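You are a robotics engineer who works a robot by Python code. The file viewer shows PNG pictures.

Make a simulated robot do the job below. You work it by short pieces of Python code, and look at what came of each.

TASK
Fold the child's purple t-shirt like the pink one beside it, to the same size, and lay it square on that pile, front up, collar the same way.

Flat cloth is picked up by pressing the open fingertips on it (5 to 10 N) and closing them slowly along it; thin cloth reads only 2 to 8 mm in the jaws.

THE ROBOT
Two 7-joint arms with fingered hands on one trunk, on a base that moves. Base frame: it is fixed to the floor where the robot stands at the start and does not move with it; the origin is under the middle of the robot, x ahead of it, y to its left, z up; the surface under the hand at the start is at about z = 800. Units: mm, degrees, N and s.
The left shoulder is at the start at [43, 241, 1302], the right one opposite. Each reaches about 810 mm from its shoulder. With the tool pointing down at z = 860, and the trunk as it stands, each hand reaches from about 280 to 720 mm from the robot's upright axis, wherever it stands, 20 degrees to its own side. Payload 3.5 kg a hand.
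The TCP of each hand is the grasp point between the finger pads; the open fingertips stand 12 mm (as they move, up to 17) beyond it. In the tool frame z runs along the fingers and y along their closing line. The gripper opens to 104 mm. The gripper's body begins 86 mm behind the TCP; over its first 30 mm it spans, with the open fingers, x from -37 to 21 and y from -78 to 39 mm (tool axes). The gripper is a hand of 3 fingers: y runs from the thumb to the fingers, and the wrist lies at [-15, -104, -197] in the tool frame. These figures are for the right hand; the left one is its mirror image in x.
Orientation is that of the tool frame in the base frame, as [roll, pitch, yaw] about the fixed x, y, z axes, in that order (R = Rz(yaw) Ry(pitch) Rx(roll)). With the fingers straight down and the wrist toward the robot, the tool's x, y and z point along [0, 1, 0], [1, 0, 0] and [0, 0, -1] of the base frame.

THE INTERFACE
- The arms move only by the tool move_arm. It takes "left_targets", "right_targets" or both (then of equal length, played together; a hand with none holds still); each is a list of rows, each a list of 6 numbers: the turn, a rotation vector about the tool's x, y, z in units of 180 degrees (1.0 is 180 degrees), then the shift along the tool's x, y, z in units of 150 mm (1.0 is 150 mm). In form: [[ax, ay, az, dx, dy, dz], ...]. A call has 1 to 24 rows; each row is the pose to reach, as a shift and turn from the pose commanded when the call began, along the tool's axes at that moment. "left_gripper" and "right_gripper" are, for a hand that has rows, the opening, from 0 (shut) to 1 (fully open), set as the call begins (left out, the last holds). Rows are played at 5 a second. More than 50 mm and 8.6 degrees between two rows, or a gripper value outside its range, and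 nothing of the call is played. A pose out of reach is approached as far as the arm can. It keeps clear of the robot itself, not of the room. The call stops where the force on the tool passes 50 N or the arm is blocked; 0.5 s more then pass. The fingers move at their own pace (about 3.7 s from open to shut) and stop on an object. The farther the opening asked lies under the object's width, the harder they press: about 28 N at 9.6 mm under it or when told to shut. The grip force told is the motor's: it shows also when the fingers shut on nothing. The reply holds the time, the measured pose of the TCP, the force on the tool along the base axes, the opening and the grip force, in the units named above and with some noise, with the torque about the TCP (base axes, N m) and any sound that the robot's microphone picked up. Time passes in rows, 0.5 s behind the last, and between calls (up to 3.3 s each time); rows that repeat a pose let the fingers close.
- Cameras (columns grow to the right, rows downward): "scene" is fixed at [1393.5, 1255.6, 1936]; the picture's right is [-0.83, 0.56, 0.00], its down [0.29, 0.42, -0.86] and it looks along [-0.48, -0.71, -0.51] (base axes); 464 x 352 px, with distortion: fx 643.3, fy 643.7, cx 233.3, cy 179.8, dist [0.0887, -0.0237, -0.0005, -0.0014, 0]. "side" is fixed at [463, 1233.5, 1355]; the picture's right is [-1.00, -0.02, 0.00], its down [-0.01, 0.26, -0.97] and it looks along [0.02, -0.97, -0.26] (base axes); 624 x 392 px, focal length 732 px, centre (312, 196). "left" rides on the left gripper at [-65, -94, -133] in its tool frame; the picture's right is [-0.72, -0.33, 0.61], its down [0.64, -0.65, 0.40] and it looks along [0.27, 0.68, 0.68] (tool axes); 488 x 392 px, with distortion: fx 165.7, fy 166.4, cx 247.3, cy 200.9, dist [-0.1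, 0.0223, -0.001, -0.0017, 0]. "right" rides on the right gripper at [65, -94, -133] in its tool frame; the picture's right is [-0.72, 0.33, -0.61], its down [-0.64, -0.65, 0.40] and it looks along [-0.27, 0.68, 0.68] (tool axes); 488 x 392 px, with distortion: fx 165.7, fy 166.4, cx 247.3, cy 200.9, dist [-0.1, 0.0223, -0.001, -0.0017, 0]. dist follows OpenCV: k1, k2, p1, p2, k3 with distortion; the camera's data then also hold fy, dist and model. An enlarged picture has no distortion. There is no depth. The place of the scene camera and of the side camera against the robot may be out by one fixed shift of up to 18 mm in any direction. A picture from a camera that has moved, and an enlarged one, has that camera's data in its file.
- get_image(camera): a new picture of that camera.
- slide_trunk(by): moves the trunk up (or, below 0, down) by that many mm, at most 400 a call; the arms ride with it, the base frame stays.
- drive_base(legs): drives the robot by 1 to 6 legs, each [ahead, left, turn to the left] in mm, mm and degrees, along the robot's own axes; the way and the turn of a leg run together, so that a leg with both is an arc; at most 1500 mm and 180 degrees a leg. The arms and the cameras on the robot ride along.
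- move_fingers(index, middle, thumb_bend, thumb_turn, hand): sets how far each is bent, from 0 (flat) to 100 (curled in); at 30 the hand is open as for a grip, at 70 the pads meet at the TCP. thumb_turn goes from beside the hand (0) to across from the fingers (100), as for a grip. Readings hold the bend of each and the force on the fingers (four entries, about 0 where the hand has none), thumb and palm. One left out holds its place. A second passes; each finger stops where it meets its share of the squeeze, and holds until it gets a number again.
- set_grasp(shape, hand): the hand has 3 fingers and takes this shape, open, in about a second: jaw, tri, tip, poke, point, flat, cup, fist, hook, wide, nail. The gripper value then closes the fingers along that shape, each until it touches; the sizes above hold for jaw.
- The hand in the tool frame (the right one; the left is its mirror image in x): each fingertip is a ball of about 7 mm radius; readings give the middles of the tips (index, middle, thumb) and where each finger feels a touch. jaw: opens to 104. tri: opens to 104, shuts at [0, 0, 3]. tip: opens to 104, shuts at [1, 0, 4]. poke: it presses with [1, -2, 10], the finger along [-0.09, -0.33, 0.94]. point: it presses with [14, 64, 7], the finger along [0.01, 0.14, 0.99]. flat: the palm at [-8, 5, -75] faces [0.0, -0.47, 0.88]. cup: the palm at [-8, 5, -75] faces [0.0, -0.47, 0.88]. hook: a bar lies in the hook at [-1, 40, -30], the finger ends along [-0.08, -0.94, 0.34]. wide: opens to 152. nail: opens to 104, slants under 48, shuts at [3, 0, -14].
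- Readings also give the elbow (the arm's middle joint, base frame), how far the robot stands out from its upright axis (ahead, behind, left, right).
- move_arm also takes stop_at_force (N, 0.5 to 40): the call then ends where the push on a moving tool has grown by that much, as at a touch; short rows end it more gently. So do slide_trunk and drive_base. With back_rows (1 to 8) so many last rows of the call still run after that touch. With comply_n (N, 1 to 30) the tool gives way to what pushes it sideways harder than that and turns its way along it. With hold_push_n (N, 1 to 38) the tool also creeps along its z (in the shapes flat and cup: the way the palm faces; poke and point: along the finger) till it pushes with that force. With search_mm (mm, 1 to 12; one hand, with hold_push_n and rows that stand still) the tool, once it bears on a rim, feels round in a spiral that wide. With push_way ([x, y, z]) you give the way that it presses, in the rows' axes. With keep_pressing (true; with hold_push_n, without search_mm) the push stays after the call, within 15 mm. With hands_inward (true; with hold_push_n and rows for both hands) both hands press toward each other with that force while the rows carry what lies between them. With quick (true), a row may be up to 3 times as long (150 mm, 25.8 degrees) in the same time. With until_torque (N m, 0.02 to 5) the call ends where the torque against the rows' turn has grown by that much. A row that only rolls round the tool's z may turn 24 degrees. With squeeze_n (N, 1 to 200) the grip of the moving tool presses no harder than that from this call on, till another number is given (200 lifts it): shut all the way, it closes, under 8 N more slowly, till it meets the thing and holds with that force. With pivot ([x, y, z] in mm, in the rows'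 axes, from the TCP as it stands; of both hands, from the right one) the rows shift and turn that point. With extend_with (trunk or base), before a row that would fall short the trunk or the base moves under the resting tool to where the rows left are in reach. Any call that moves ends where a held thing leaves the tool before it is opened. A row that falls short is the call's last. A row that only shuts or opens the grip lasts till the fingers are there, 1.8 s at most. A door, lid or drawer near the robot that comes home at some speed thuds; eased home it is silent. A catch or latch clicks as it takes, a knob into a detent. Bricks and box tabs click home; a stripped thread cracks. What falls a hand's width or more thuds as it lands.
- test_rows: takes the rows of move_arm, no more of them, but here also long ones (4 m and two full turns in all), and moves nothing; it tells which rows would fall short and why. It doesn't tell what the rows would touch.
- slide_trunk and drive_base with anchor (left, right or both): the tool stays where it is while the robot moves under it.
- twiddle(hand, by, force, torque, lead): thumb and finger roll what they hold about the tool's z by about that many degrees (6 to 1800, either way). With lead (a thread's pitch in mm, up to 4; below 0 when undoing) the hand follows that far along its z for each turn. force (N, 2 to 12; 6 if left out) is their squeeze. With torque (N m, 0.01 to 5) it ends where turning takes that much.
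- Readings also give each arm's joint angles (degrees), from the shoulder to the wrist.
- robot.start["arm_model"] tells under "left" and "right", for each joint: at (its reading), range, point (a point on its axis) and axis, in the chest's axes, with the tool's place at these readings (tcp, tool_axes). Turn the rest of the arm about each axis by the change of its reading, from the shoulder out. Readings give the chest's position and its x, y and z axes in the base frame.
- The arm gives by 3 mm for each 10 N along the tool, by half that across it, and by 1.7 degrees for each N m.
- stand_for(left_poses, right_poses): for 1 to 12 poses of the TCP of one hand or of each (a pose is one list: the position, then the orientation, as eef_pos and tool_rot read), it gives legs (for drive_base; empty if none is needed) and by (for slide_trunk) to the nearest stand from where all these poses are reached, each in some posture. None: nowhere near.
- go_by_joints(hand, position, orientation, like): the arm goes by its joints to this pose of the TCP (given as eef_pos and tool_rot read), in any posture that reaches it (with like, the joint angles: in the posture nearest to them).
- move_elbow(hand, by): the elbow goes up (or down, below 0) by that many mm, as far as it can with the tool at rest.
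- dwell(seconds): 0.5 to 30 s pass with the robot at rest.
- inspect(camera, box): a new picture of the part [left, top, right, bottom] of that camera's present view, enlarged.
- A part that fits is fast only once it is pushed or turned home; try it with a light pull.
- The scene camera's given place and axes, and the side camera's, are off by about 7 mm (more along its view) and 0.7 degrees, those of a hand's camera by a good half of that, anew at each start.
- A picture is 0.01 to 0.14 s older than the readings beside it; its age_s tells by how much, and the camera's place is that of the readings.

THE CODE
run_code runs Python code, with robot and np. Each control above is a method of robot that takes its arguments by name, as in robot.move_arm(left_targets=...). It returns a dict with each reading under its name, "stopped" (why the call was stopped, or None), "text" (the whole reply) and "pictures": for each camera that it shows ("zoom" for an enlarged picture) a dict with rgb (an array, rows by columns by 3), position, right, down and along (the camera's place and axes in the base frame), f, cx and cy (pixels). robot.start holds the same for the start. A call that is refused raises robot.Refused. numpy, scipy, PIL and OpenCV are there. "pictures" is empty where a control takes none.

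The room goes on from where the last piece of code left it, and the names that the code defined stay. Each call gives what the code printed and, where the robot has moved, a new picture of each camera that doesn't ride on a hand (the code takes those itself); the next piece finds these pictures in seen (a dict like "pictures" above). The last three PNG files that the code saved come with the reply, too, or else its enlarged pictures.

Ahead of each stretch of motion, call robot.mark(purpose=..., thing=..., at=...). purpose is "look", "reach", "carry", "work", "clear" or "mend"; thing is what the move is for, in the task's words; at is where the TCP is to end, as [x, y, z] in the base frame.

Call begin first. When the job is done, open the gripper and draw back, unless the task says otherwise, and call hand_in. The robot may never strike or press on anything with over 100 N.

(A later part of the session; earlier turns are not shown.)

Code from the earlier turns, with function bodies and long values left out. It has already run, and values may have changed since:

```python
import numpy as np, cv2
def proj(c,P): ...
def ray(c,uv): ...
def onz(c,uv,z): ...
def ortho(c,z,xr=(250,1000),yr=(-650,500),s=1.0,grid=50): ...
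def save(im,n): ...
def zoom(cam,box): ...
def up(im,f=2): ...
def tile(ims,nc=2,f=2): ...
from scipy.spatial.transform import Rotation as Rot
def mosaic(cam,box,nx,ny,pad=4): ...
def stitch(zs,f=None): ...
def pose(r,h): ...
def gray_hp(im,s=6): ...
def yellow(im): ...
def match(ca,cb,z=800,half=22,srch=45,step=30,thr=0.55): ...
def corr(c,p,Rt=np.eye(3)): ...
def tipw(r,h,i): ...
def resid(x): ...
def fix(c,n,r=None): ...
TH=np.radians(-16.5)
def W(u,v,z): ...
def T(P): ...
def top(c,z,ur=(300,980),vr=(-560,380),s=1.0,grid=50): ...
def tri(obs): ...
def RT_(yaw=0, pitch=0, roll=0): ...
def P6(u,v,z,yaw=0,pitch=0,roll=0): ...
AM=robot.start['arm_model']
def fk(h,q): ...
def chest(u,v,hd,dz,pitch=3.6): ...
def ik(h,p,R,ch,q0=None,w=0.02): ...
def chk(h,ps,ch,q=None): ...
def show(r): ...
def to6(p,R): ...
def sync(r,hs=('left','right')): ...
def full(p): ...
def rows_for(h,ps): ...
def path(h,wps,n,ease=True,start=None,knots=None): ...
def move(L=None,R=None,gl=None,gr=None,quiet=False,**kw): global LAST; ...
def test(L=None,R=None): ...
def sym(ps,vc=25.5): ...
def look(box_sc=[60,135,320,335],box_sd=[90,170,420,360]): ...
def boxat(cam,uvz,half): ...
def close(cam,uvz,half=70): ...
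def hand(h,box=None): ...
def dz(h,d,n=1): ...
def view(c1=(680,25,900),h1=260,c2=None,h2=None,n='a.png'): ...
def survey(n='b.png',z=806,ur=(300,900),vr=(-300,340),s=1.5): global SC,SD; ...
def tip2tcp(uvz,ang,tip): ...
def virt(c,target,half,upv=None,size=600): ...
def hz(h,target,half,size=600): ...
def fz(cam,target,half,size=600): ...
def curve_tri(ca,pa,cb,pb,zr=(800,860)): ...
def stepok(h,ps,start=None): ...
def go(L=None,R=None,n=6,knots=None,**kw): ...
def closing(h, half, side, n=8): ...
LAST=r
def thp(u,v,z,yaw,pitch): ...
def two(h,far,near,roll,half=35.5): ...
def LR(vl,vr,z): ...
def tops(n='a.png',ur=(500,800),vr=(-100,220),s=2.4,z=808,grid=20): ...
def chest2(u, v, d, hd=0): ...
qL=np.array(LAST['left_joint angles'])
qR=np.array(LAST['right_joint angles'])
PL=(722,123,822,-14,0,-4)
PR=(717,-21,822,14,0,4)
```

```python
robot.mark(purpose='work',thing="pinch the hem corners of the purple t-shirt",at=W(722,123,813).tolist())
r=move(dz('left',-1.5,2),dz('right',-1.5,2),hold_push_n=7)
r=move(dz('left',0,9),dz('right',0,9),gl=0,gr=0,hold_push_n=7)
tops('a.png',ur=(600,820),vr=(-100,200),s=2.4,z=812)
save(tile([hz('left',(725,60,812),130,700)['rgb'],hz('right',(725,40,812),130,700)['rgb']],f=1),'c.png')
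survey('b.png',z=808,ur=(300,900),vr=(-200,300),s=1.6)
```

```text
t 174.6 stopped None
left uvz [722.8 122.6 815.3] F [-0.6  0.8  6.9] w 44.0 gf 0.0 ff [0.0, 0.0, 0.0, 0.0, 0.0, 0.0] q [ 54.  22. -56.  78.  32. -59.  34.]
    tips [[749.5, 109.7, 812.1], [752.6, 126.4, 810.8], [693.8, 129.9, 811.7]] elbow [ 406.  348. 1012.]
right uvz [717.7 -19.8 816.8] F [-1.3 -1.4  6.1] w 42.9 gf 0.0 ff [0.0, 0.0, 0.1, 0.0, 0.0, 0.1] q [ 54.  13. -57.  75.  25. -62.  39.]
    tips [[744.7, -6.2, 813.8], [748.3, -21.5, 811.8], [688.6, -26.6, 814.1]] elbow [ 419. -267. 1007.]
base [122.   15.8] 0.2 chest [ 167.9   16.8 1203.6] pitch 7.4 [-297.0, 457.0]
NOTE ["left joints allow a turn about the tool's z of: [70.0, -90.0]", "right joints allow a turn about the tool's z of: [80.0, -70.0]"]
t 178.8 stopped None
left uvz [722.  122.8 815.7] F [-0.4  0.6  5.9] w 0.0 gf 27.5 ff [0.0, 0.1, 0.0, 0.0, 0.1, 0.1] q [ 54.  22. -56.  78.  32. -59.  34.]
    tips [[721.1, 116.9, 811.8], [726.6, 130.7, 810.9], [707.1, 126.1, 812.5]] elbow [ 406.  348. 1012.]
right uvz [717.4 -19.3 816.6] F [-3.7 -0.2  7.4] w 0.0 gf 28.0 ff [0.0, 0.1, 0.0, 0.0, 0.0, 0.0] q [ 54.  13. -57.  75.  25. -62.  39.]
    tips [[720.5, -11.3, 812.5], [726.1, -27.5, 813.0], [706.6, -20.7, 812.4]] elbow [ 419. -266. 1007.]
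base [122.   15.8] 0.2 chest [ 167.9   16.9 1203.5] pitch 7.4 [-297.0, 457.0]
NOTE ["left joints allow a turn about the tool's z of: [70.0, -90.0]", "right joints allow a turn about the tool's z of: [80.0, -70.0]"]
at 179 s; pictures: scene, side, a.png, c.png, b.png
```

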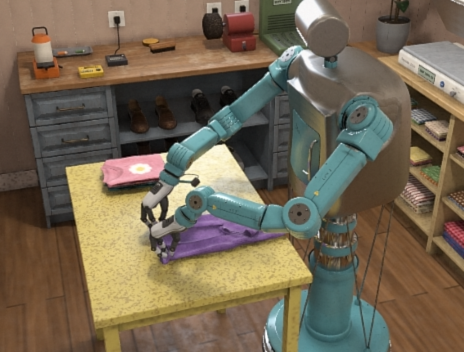

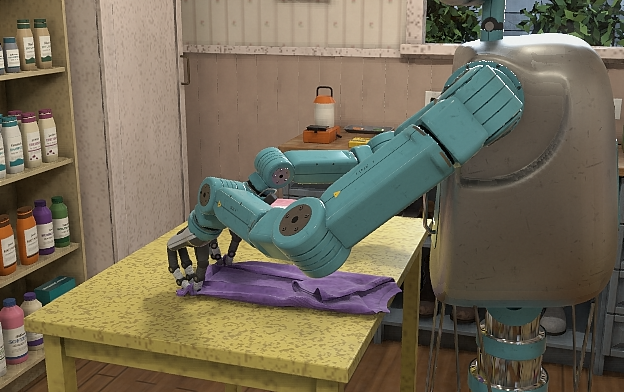

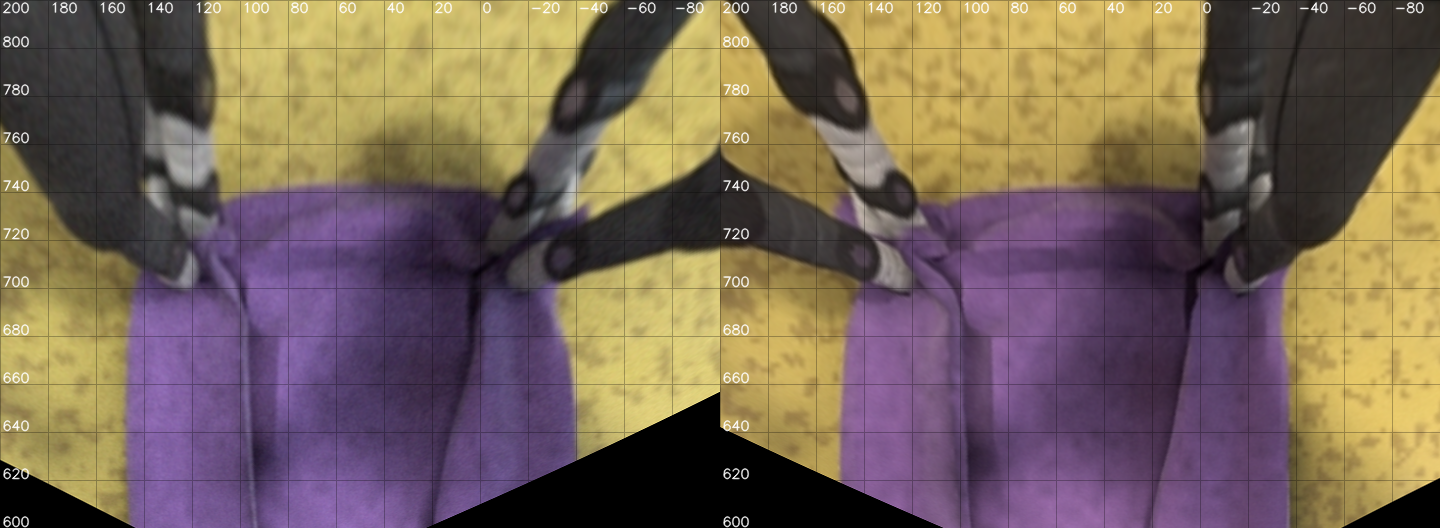

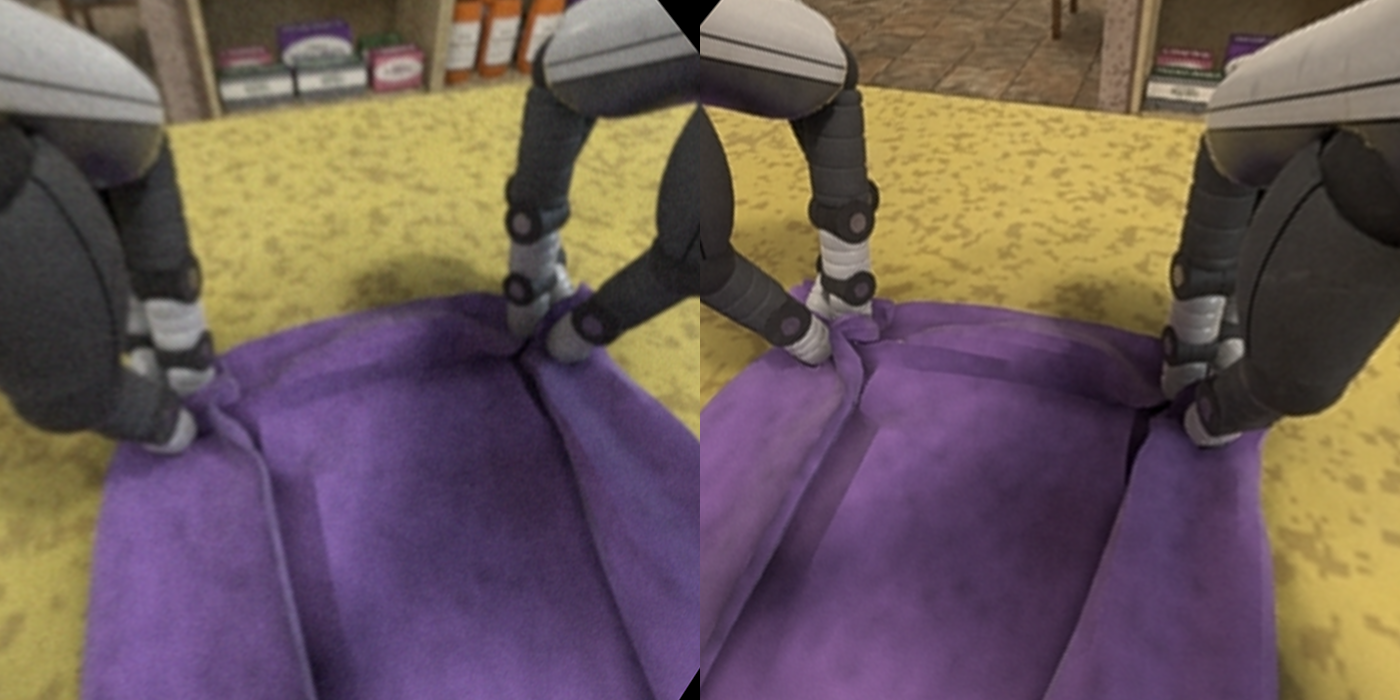

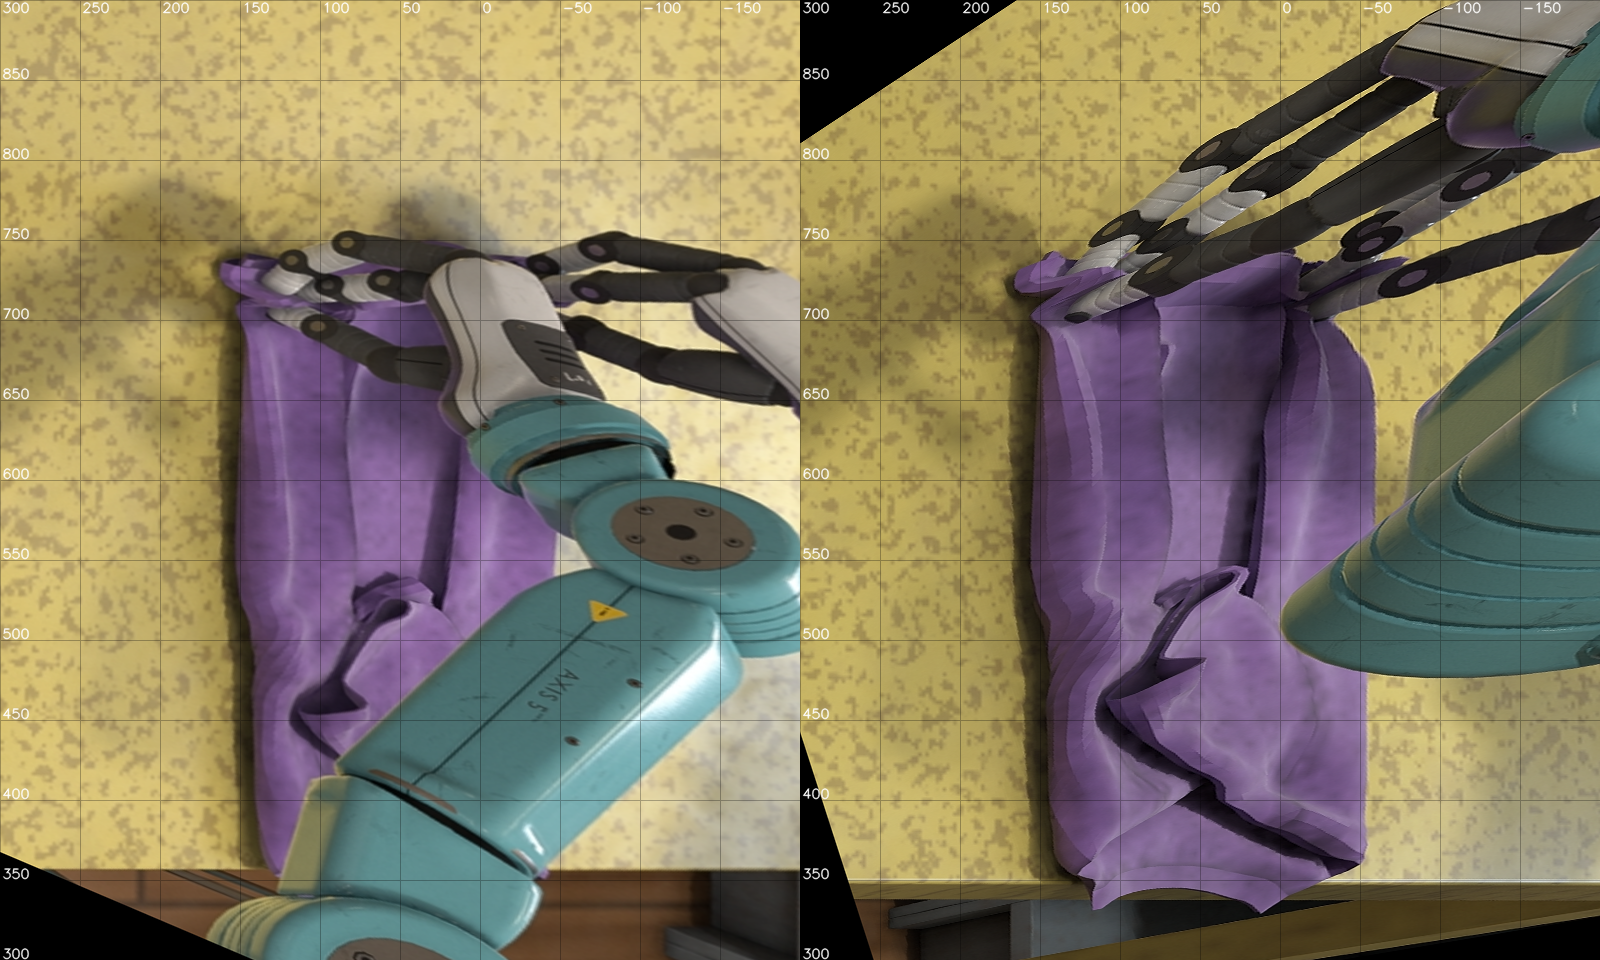

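```python
robot.mark(purpose='work',thing="fold the hem of the purple t-shirt over to the collar",at=W(410,119,855).tolist())
r=go([(712,122,850,-14,2,-4),(688,121,890,-14,6,-4),(645,120,920,-14,12,-4)],[(708,-19,850,14,2,4),(685,-18,890,14,6,4),(643,-16,920,14,12,4)],n=8)
save(tile([fz('side',(560,55,850),260,800)['rgb'],fz('scene',(560,55,850),260,800)['rgb']],f=1),'b.png')
save(tile([hand('left')['rgb'],hand('right')['rgb']],f=2),'c.png')
```

```text
t 181.0 stopped None
left uvz [645.9 119.8 916.9] F [-0.4  0.8  0.2] w 0.0 gf 28.3 ff [0.1, 0.0, 0.0, 0.0, 0.1, 0.1] q [ 48.  34. -52. 116.  21. -73.  49.]
    tips [[645.7, 113.7, 913.2], [649.4, 125.8, 913.5], [632.9, 122.2, 911.2]] elbow [ 369.  408. 1011.]
right uvz [644.1 -16.9 916.8] F [-1.3 -0.3  0. ] w 0.0 gf 27.9 ff [0.1, 0.1, 0.0, 0.0, 0.0, 0.2] q [ 49.  22. -56. 112.  15. -79.  51.]
    tips [[647.9, -8.7, 913.7], [653.2, -25.0, 914.4], [635.2, -18.0, 911.1]] elbow [ 395. -316.  997.]
base [122.   15.8] 0.2 chest [ 169.2   16.9 1203.4] pitch 7.4 [-297.0, 457.0]
NOTE ["left joints allow a turn about the tool's z of: [210.0, -60.0]", "right joints allow a turn about the tool's z of: [60.0, -210.0]"]
at 181 s; pictures: scene, side, b.png, c.png
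```

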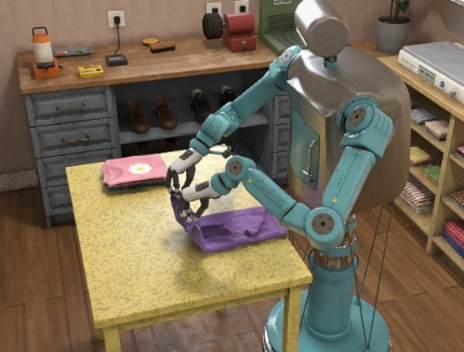

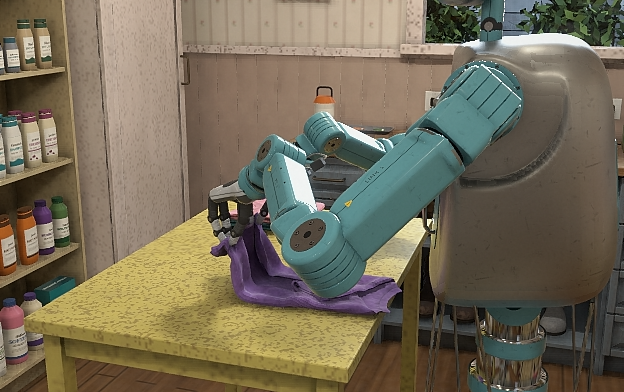

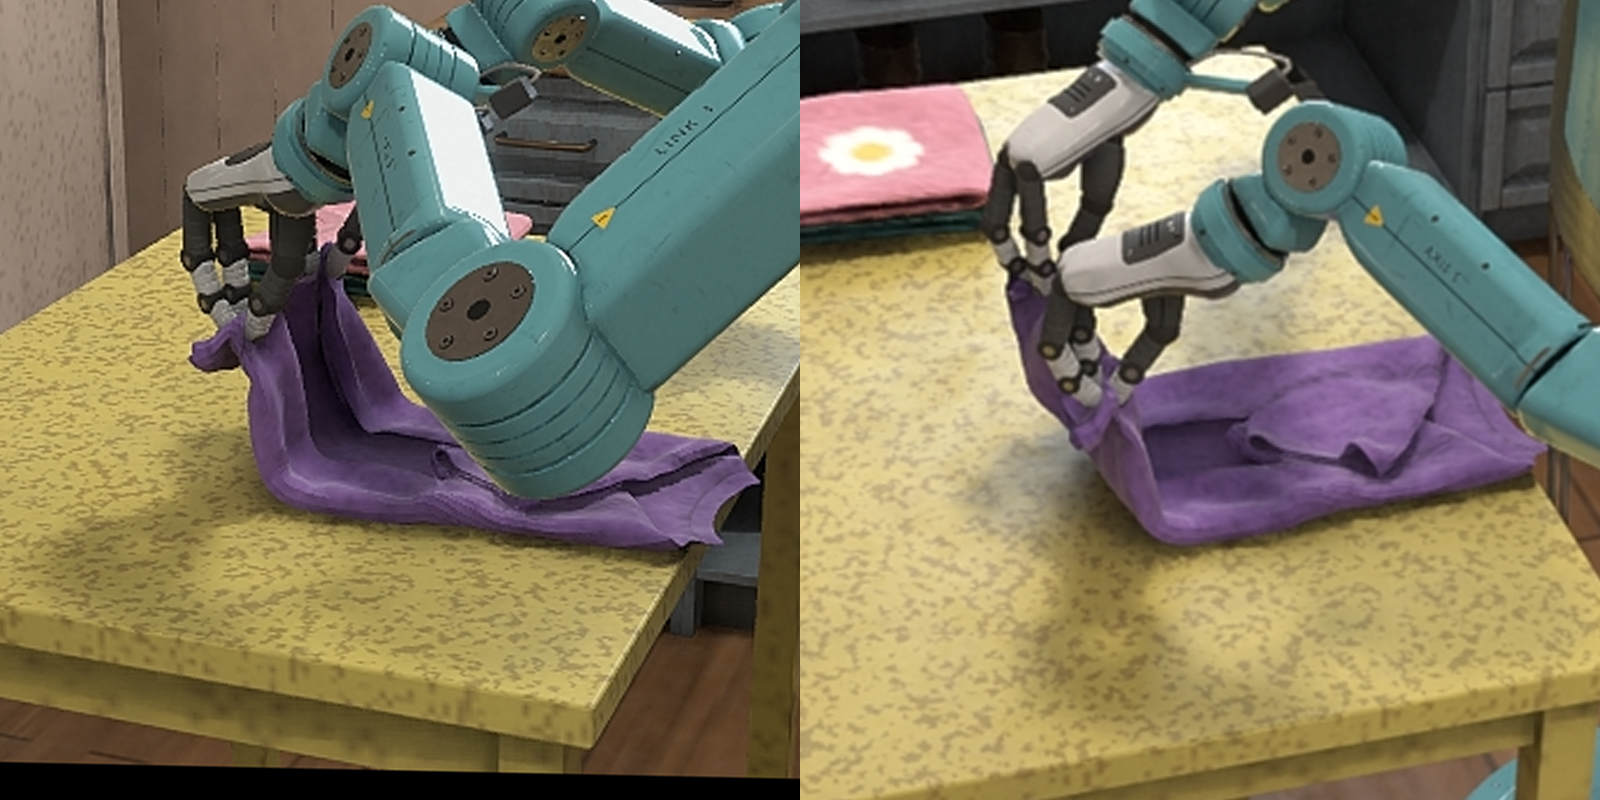

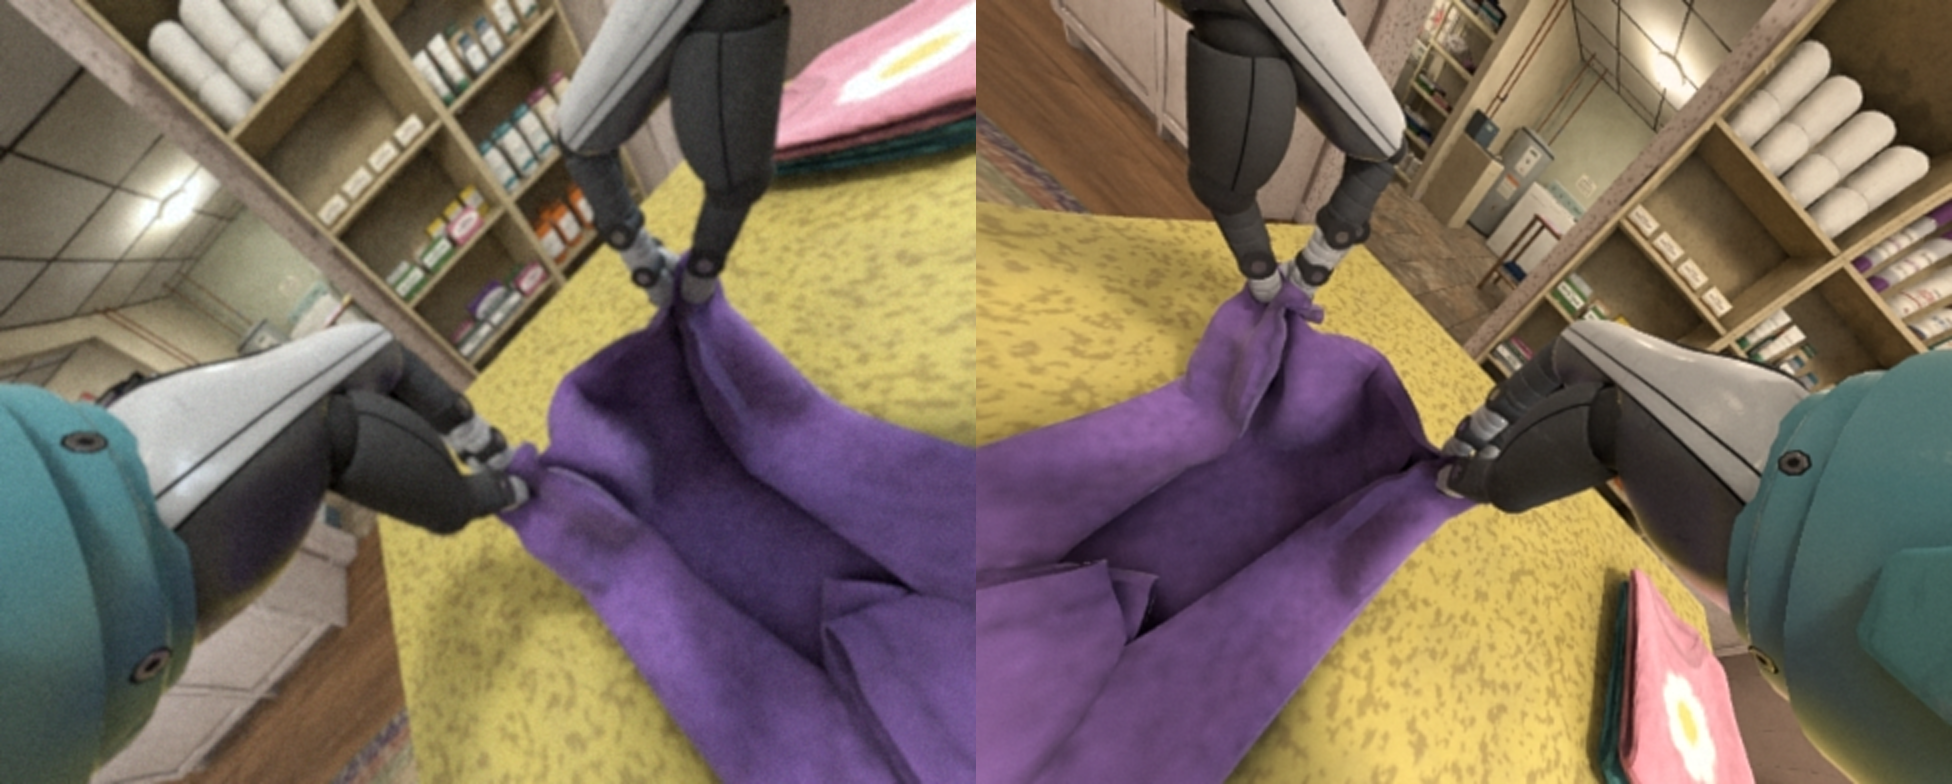

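```python
r=robot.drive_base(legs=[[-185,0,0]]); LAST=r; sync(r); show(r)
save(tile([fz('side',(470,55,850),200,800)['rgb'],fz('scene',(470,55,850),200,800)['rgb']],f=1),'b.png')
save(tile([hand('left')['rgb'],hand('right')['rgb']],f=2),'c.png')
tops('a.png',ur=(300,620),vr=(-100,200),s=2.4,z=812)
```

```text
t 183.0 stopped None
left uvz [461.3 119.4 917.6] F [-0.2  0.5  0.4] w 0.0 gf 27.6 ff [0.1, 0.0, 0.1, 0.0, 0.1, 0.1] q [ 48.  34. -52. 116.  21. -73.  48.]
    tips [[461.1, 113.3, 913.9], [464.8, 125.4, 914.2], [448.3, 121.8, 911.9]] elbow [ 185.  406. 1011.]
right uvz [459.3 -16.8 916.8] F [-1.5 -0.7  0.5] w 0.0 gf 28.1 ff [0.0, 0.0, 0.0, 0.1, 0.0, 0.0] q [ 49.  22. -56. 112.  15. -79.  51.]
    tips [[463.1, -8.7, 913.7], [468.4, -25.0, 914.4], [450.4, -18.1, 911.1]] elbow [ 211. -316.  997.]
base [-60.4  17.3] 0.5 chest [ -15.5   15.6 1203.5] pitch 7.4 [-297.0, 457.0]
at 183 s; pictures: scene, side, b.png, c.png, a.png
```

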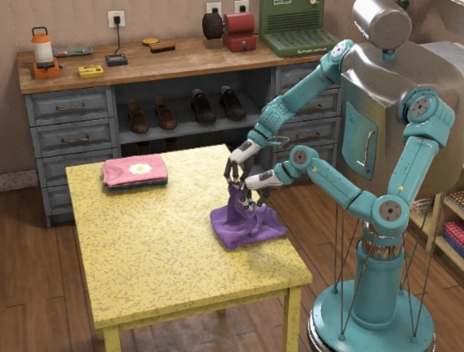

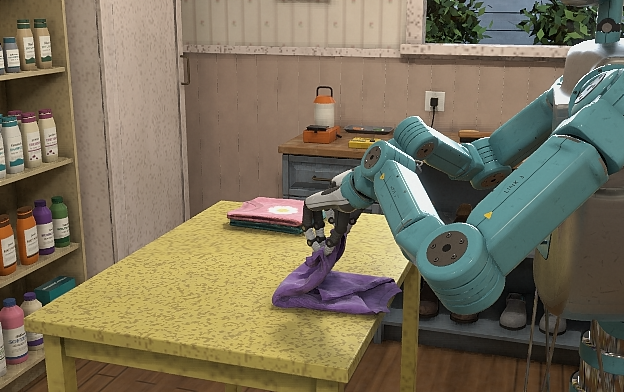

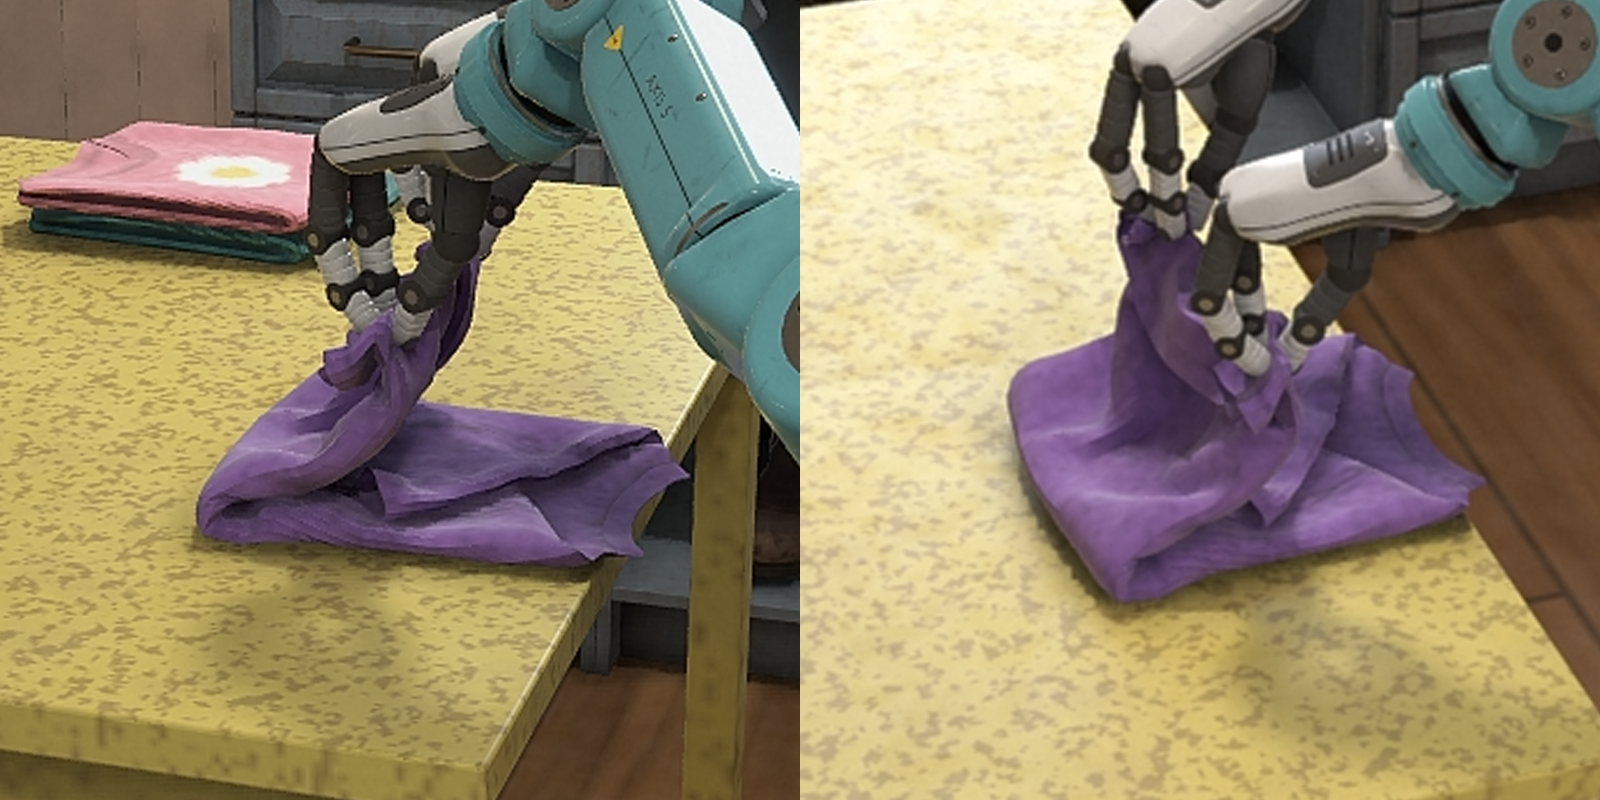

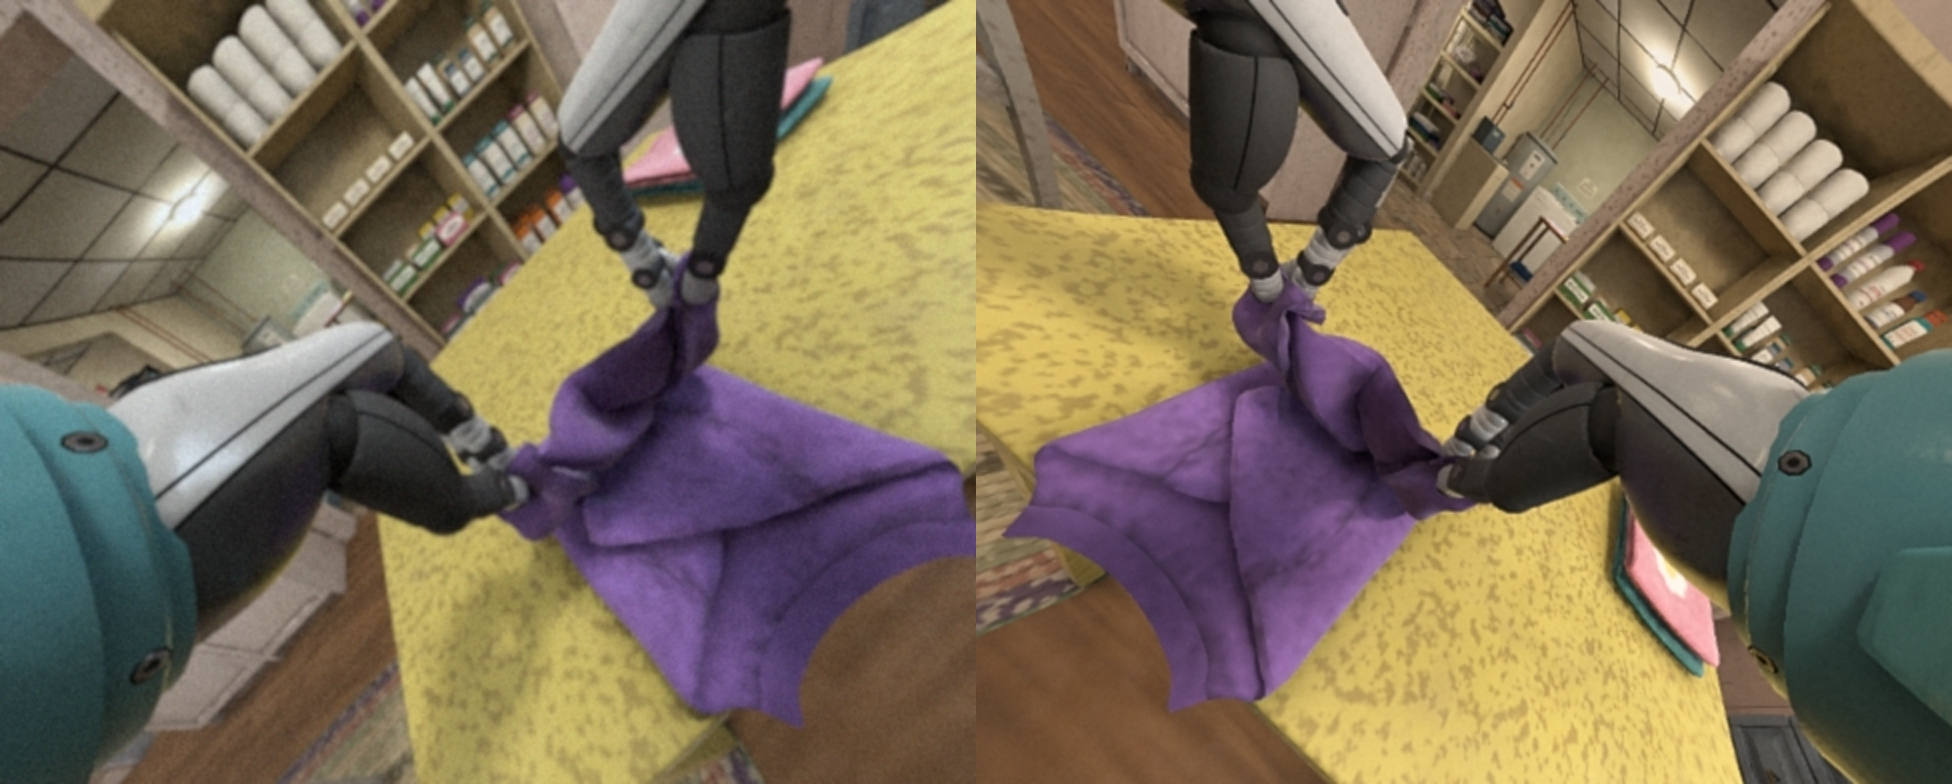

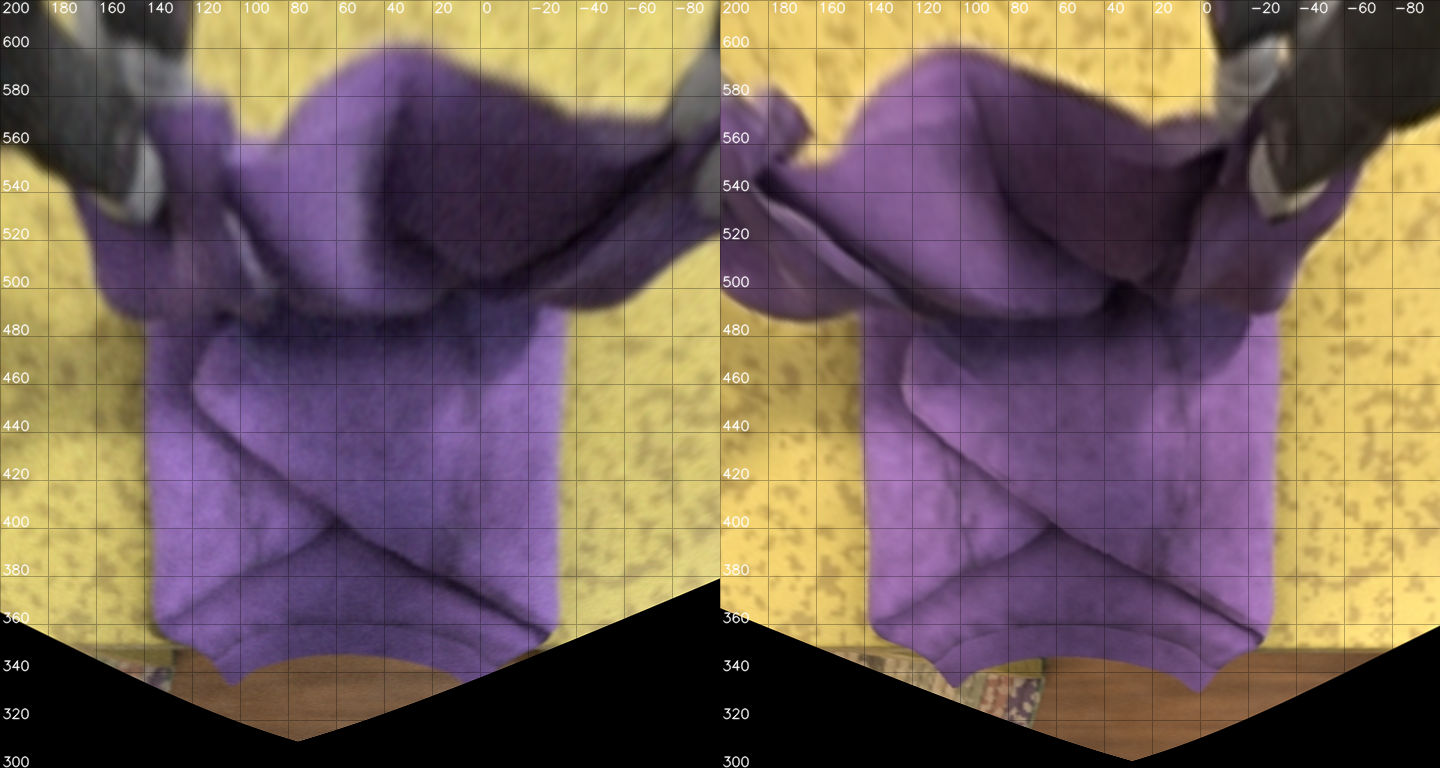

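```python
survey('b.png',z=815,ur=(280,640),vr=(-120,220),s=2.4)
save(tile([fz('side',(470,55,850),150,900)['rgb'],fz('scene',(470,55,850),150,900)['rgb']],f=1),'c.png')
```

```text
at 183 s; pictures: b.png, c.png
```

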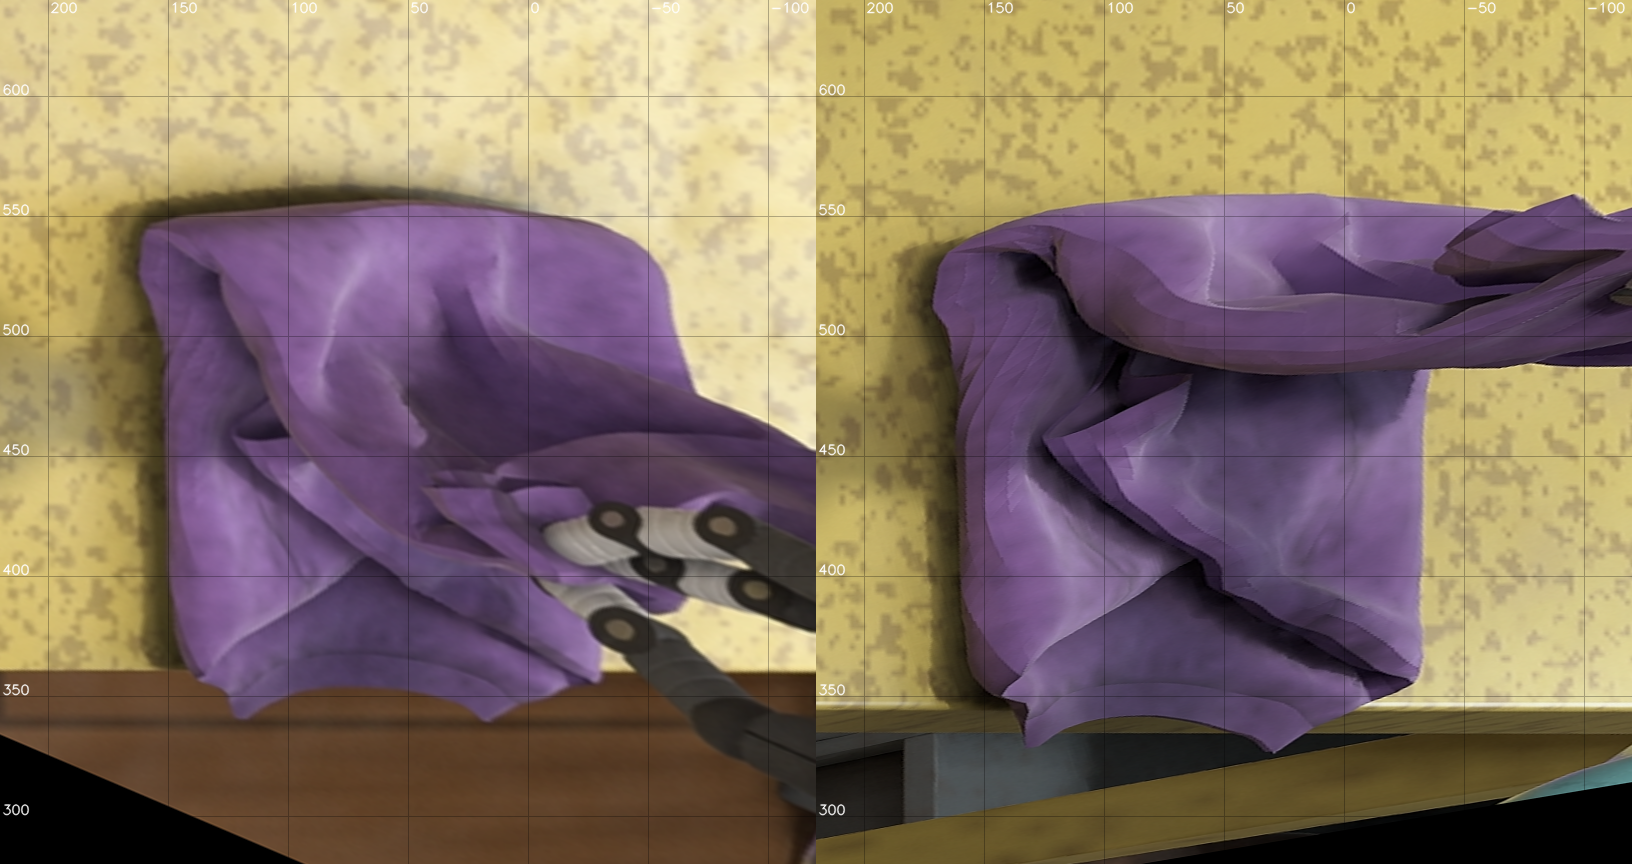

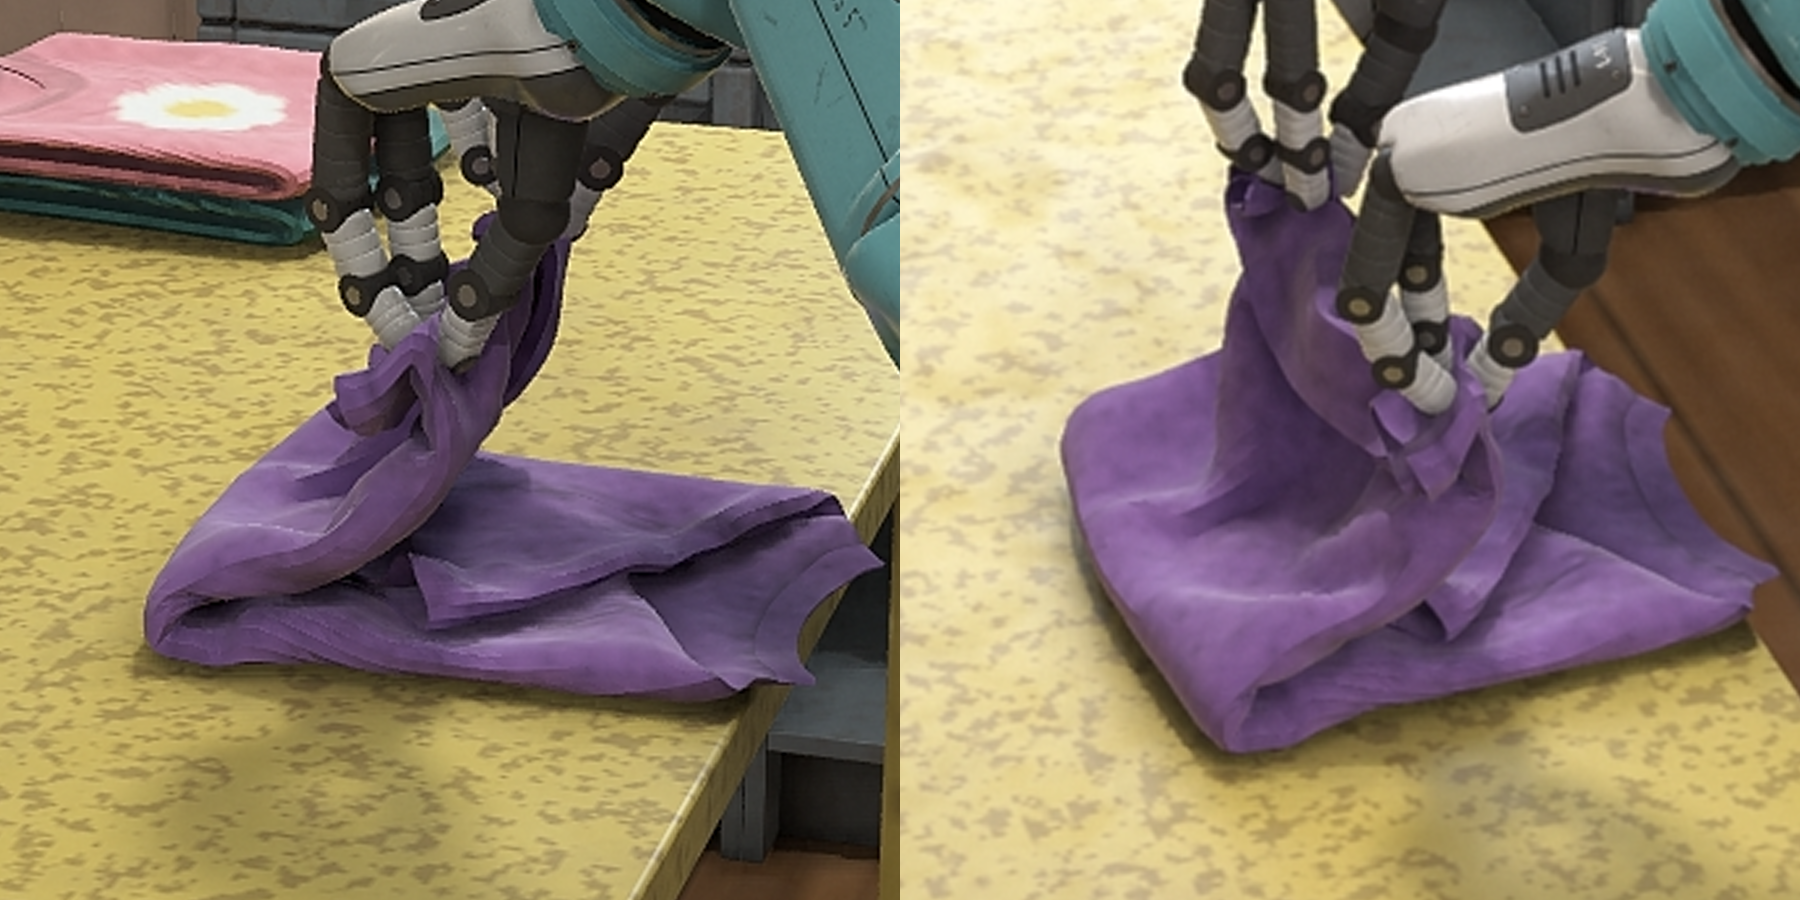

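```python
robot.mark(purpose='work',thing="lay the hem of the purple t-shirt on its shoulders",at=W(413,119,848).tolist())
r=go([(432,121,888,-14,22,-4),(413,119,849,-14,32,-4)],[(431,-19,888,14,22,4),(412,-18,849,14,32,4)],n=7)
survey('b.png',z=815,ur=(280,640),vr=(-120,220),s=2.4)
save(tile([fz('side',(450,55,830),150,900)['rgb'],fz('scene',(450,55,830),150,900)['rgb']],f=1),'c.png')
save(tile([hz('left',(420,60,830),130,700)['rgb'],hz('right',(420,45,830),130,700)['rgb']],f=1),'a.png')
```

```text
t 185.6 stopped None
left uvz [413.6 119.4 848.9] F [-1.3  0.6  1. ] w 0.0 gf 27.6 ff [0.0, 0.0, 0.0, 0.0, 0.1, 0.1] q [ 20.  38. -52. 120. -22. -48.  64.]
    tips [[414.6, 113.0, 845.8], [418.3, 125.1, 846.4], [403.3, 121.2, 838.9]] elbow [ 73. 423. 958.]
right uvz [412.4 -18.1 849.1] F [-1.8 -0.4  1.9] w 0.0 gf 27.7 ff [0.0, 0.0, 0.0, 0.0, 0.0, 0.0] q [ 27.  28. -62. 116. -28. -57.  68.]
    tips [[416.9, -9.8, 848.2], [421.9, -27.1, 849.0], [406.0, -18.7, 840.6]] elbow [ 111. -345.  943.]
base [-59.6  17.5] 0.3 chest [ -15.6   15.6 1203.4] pitch 7.4 [-297.0, 457.0]
NOTE ["left joints allow a turn about the tool's z of: [320.0, -80.0]", "right joints allow a turn about the tool's z of: [70.0, -110.0]"]
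at 186 s; pictures: scene, side, b.png, c.png, a.png
```

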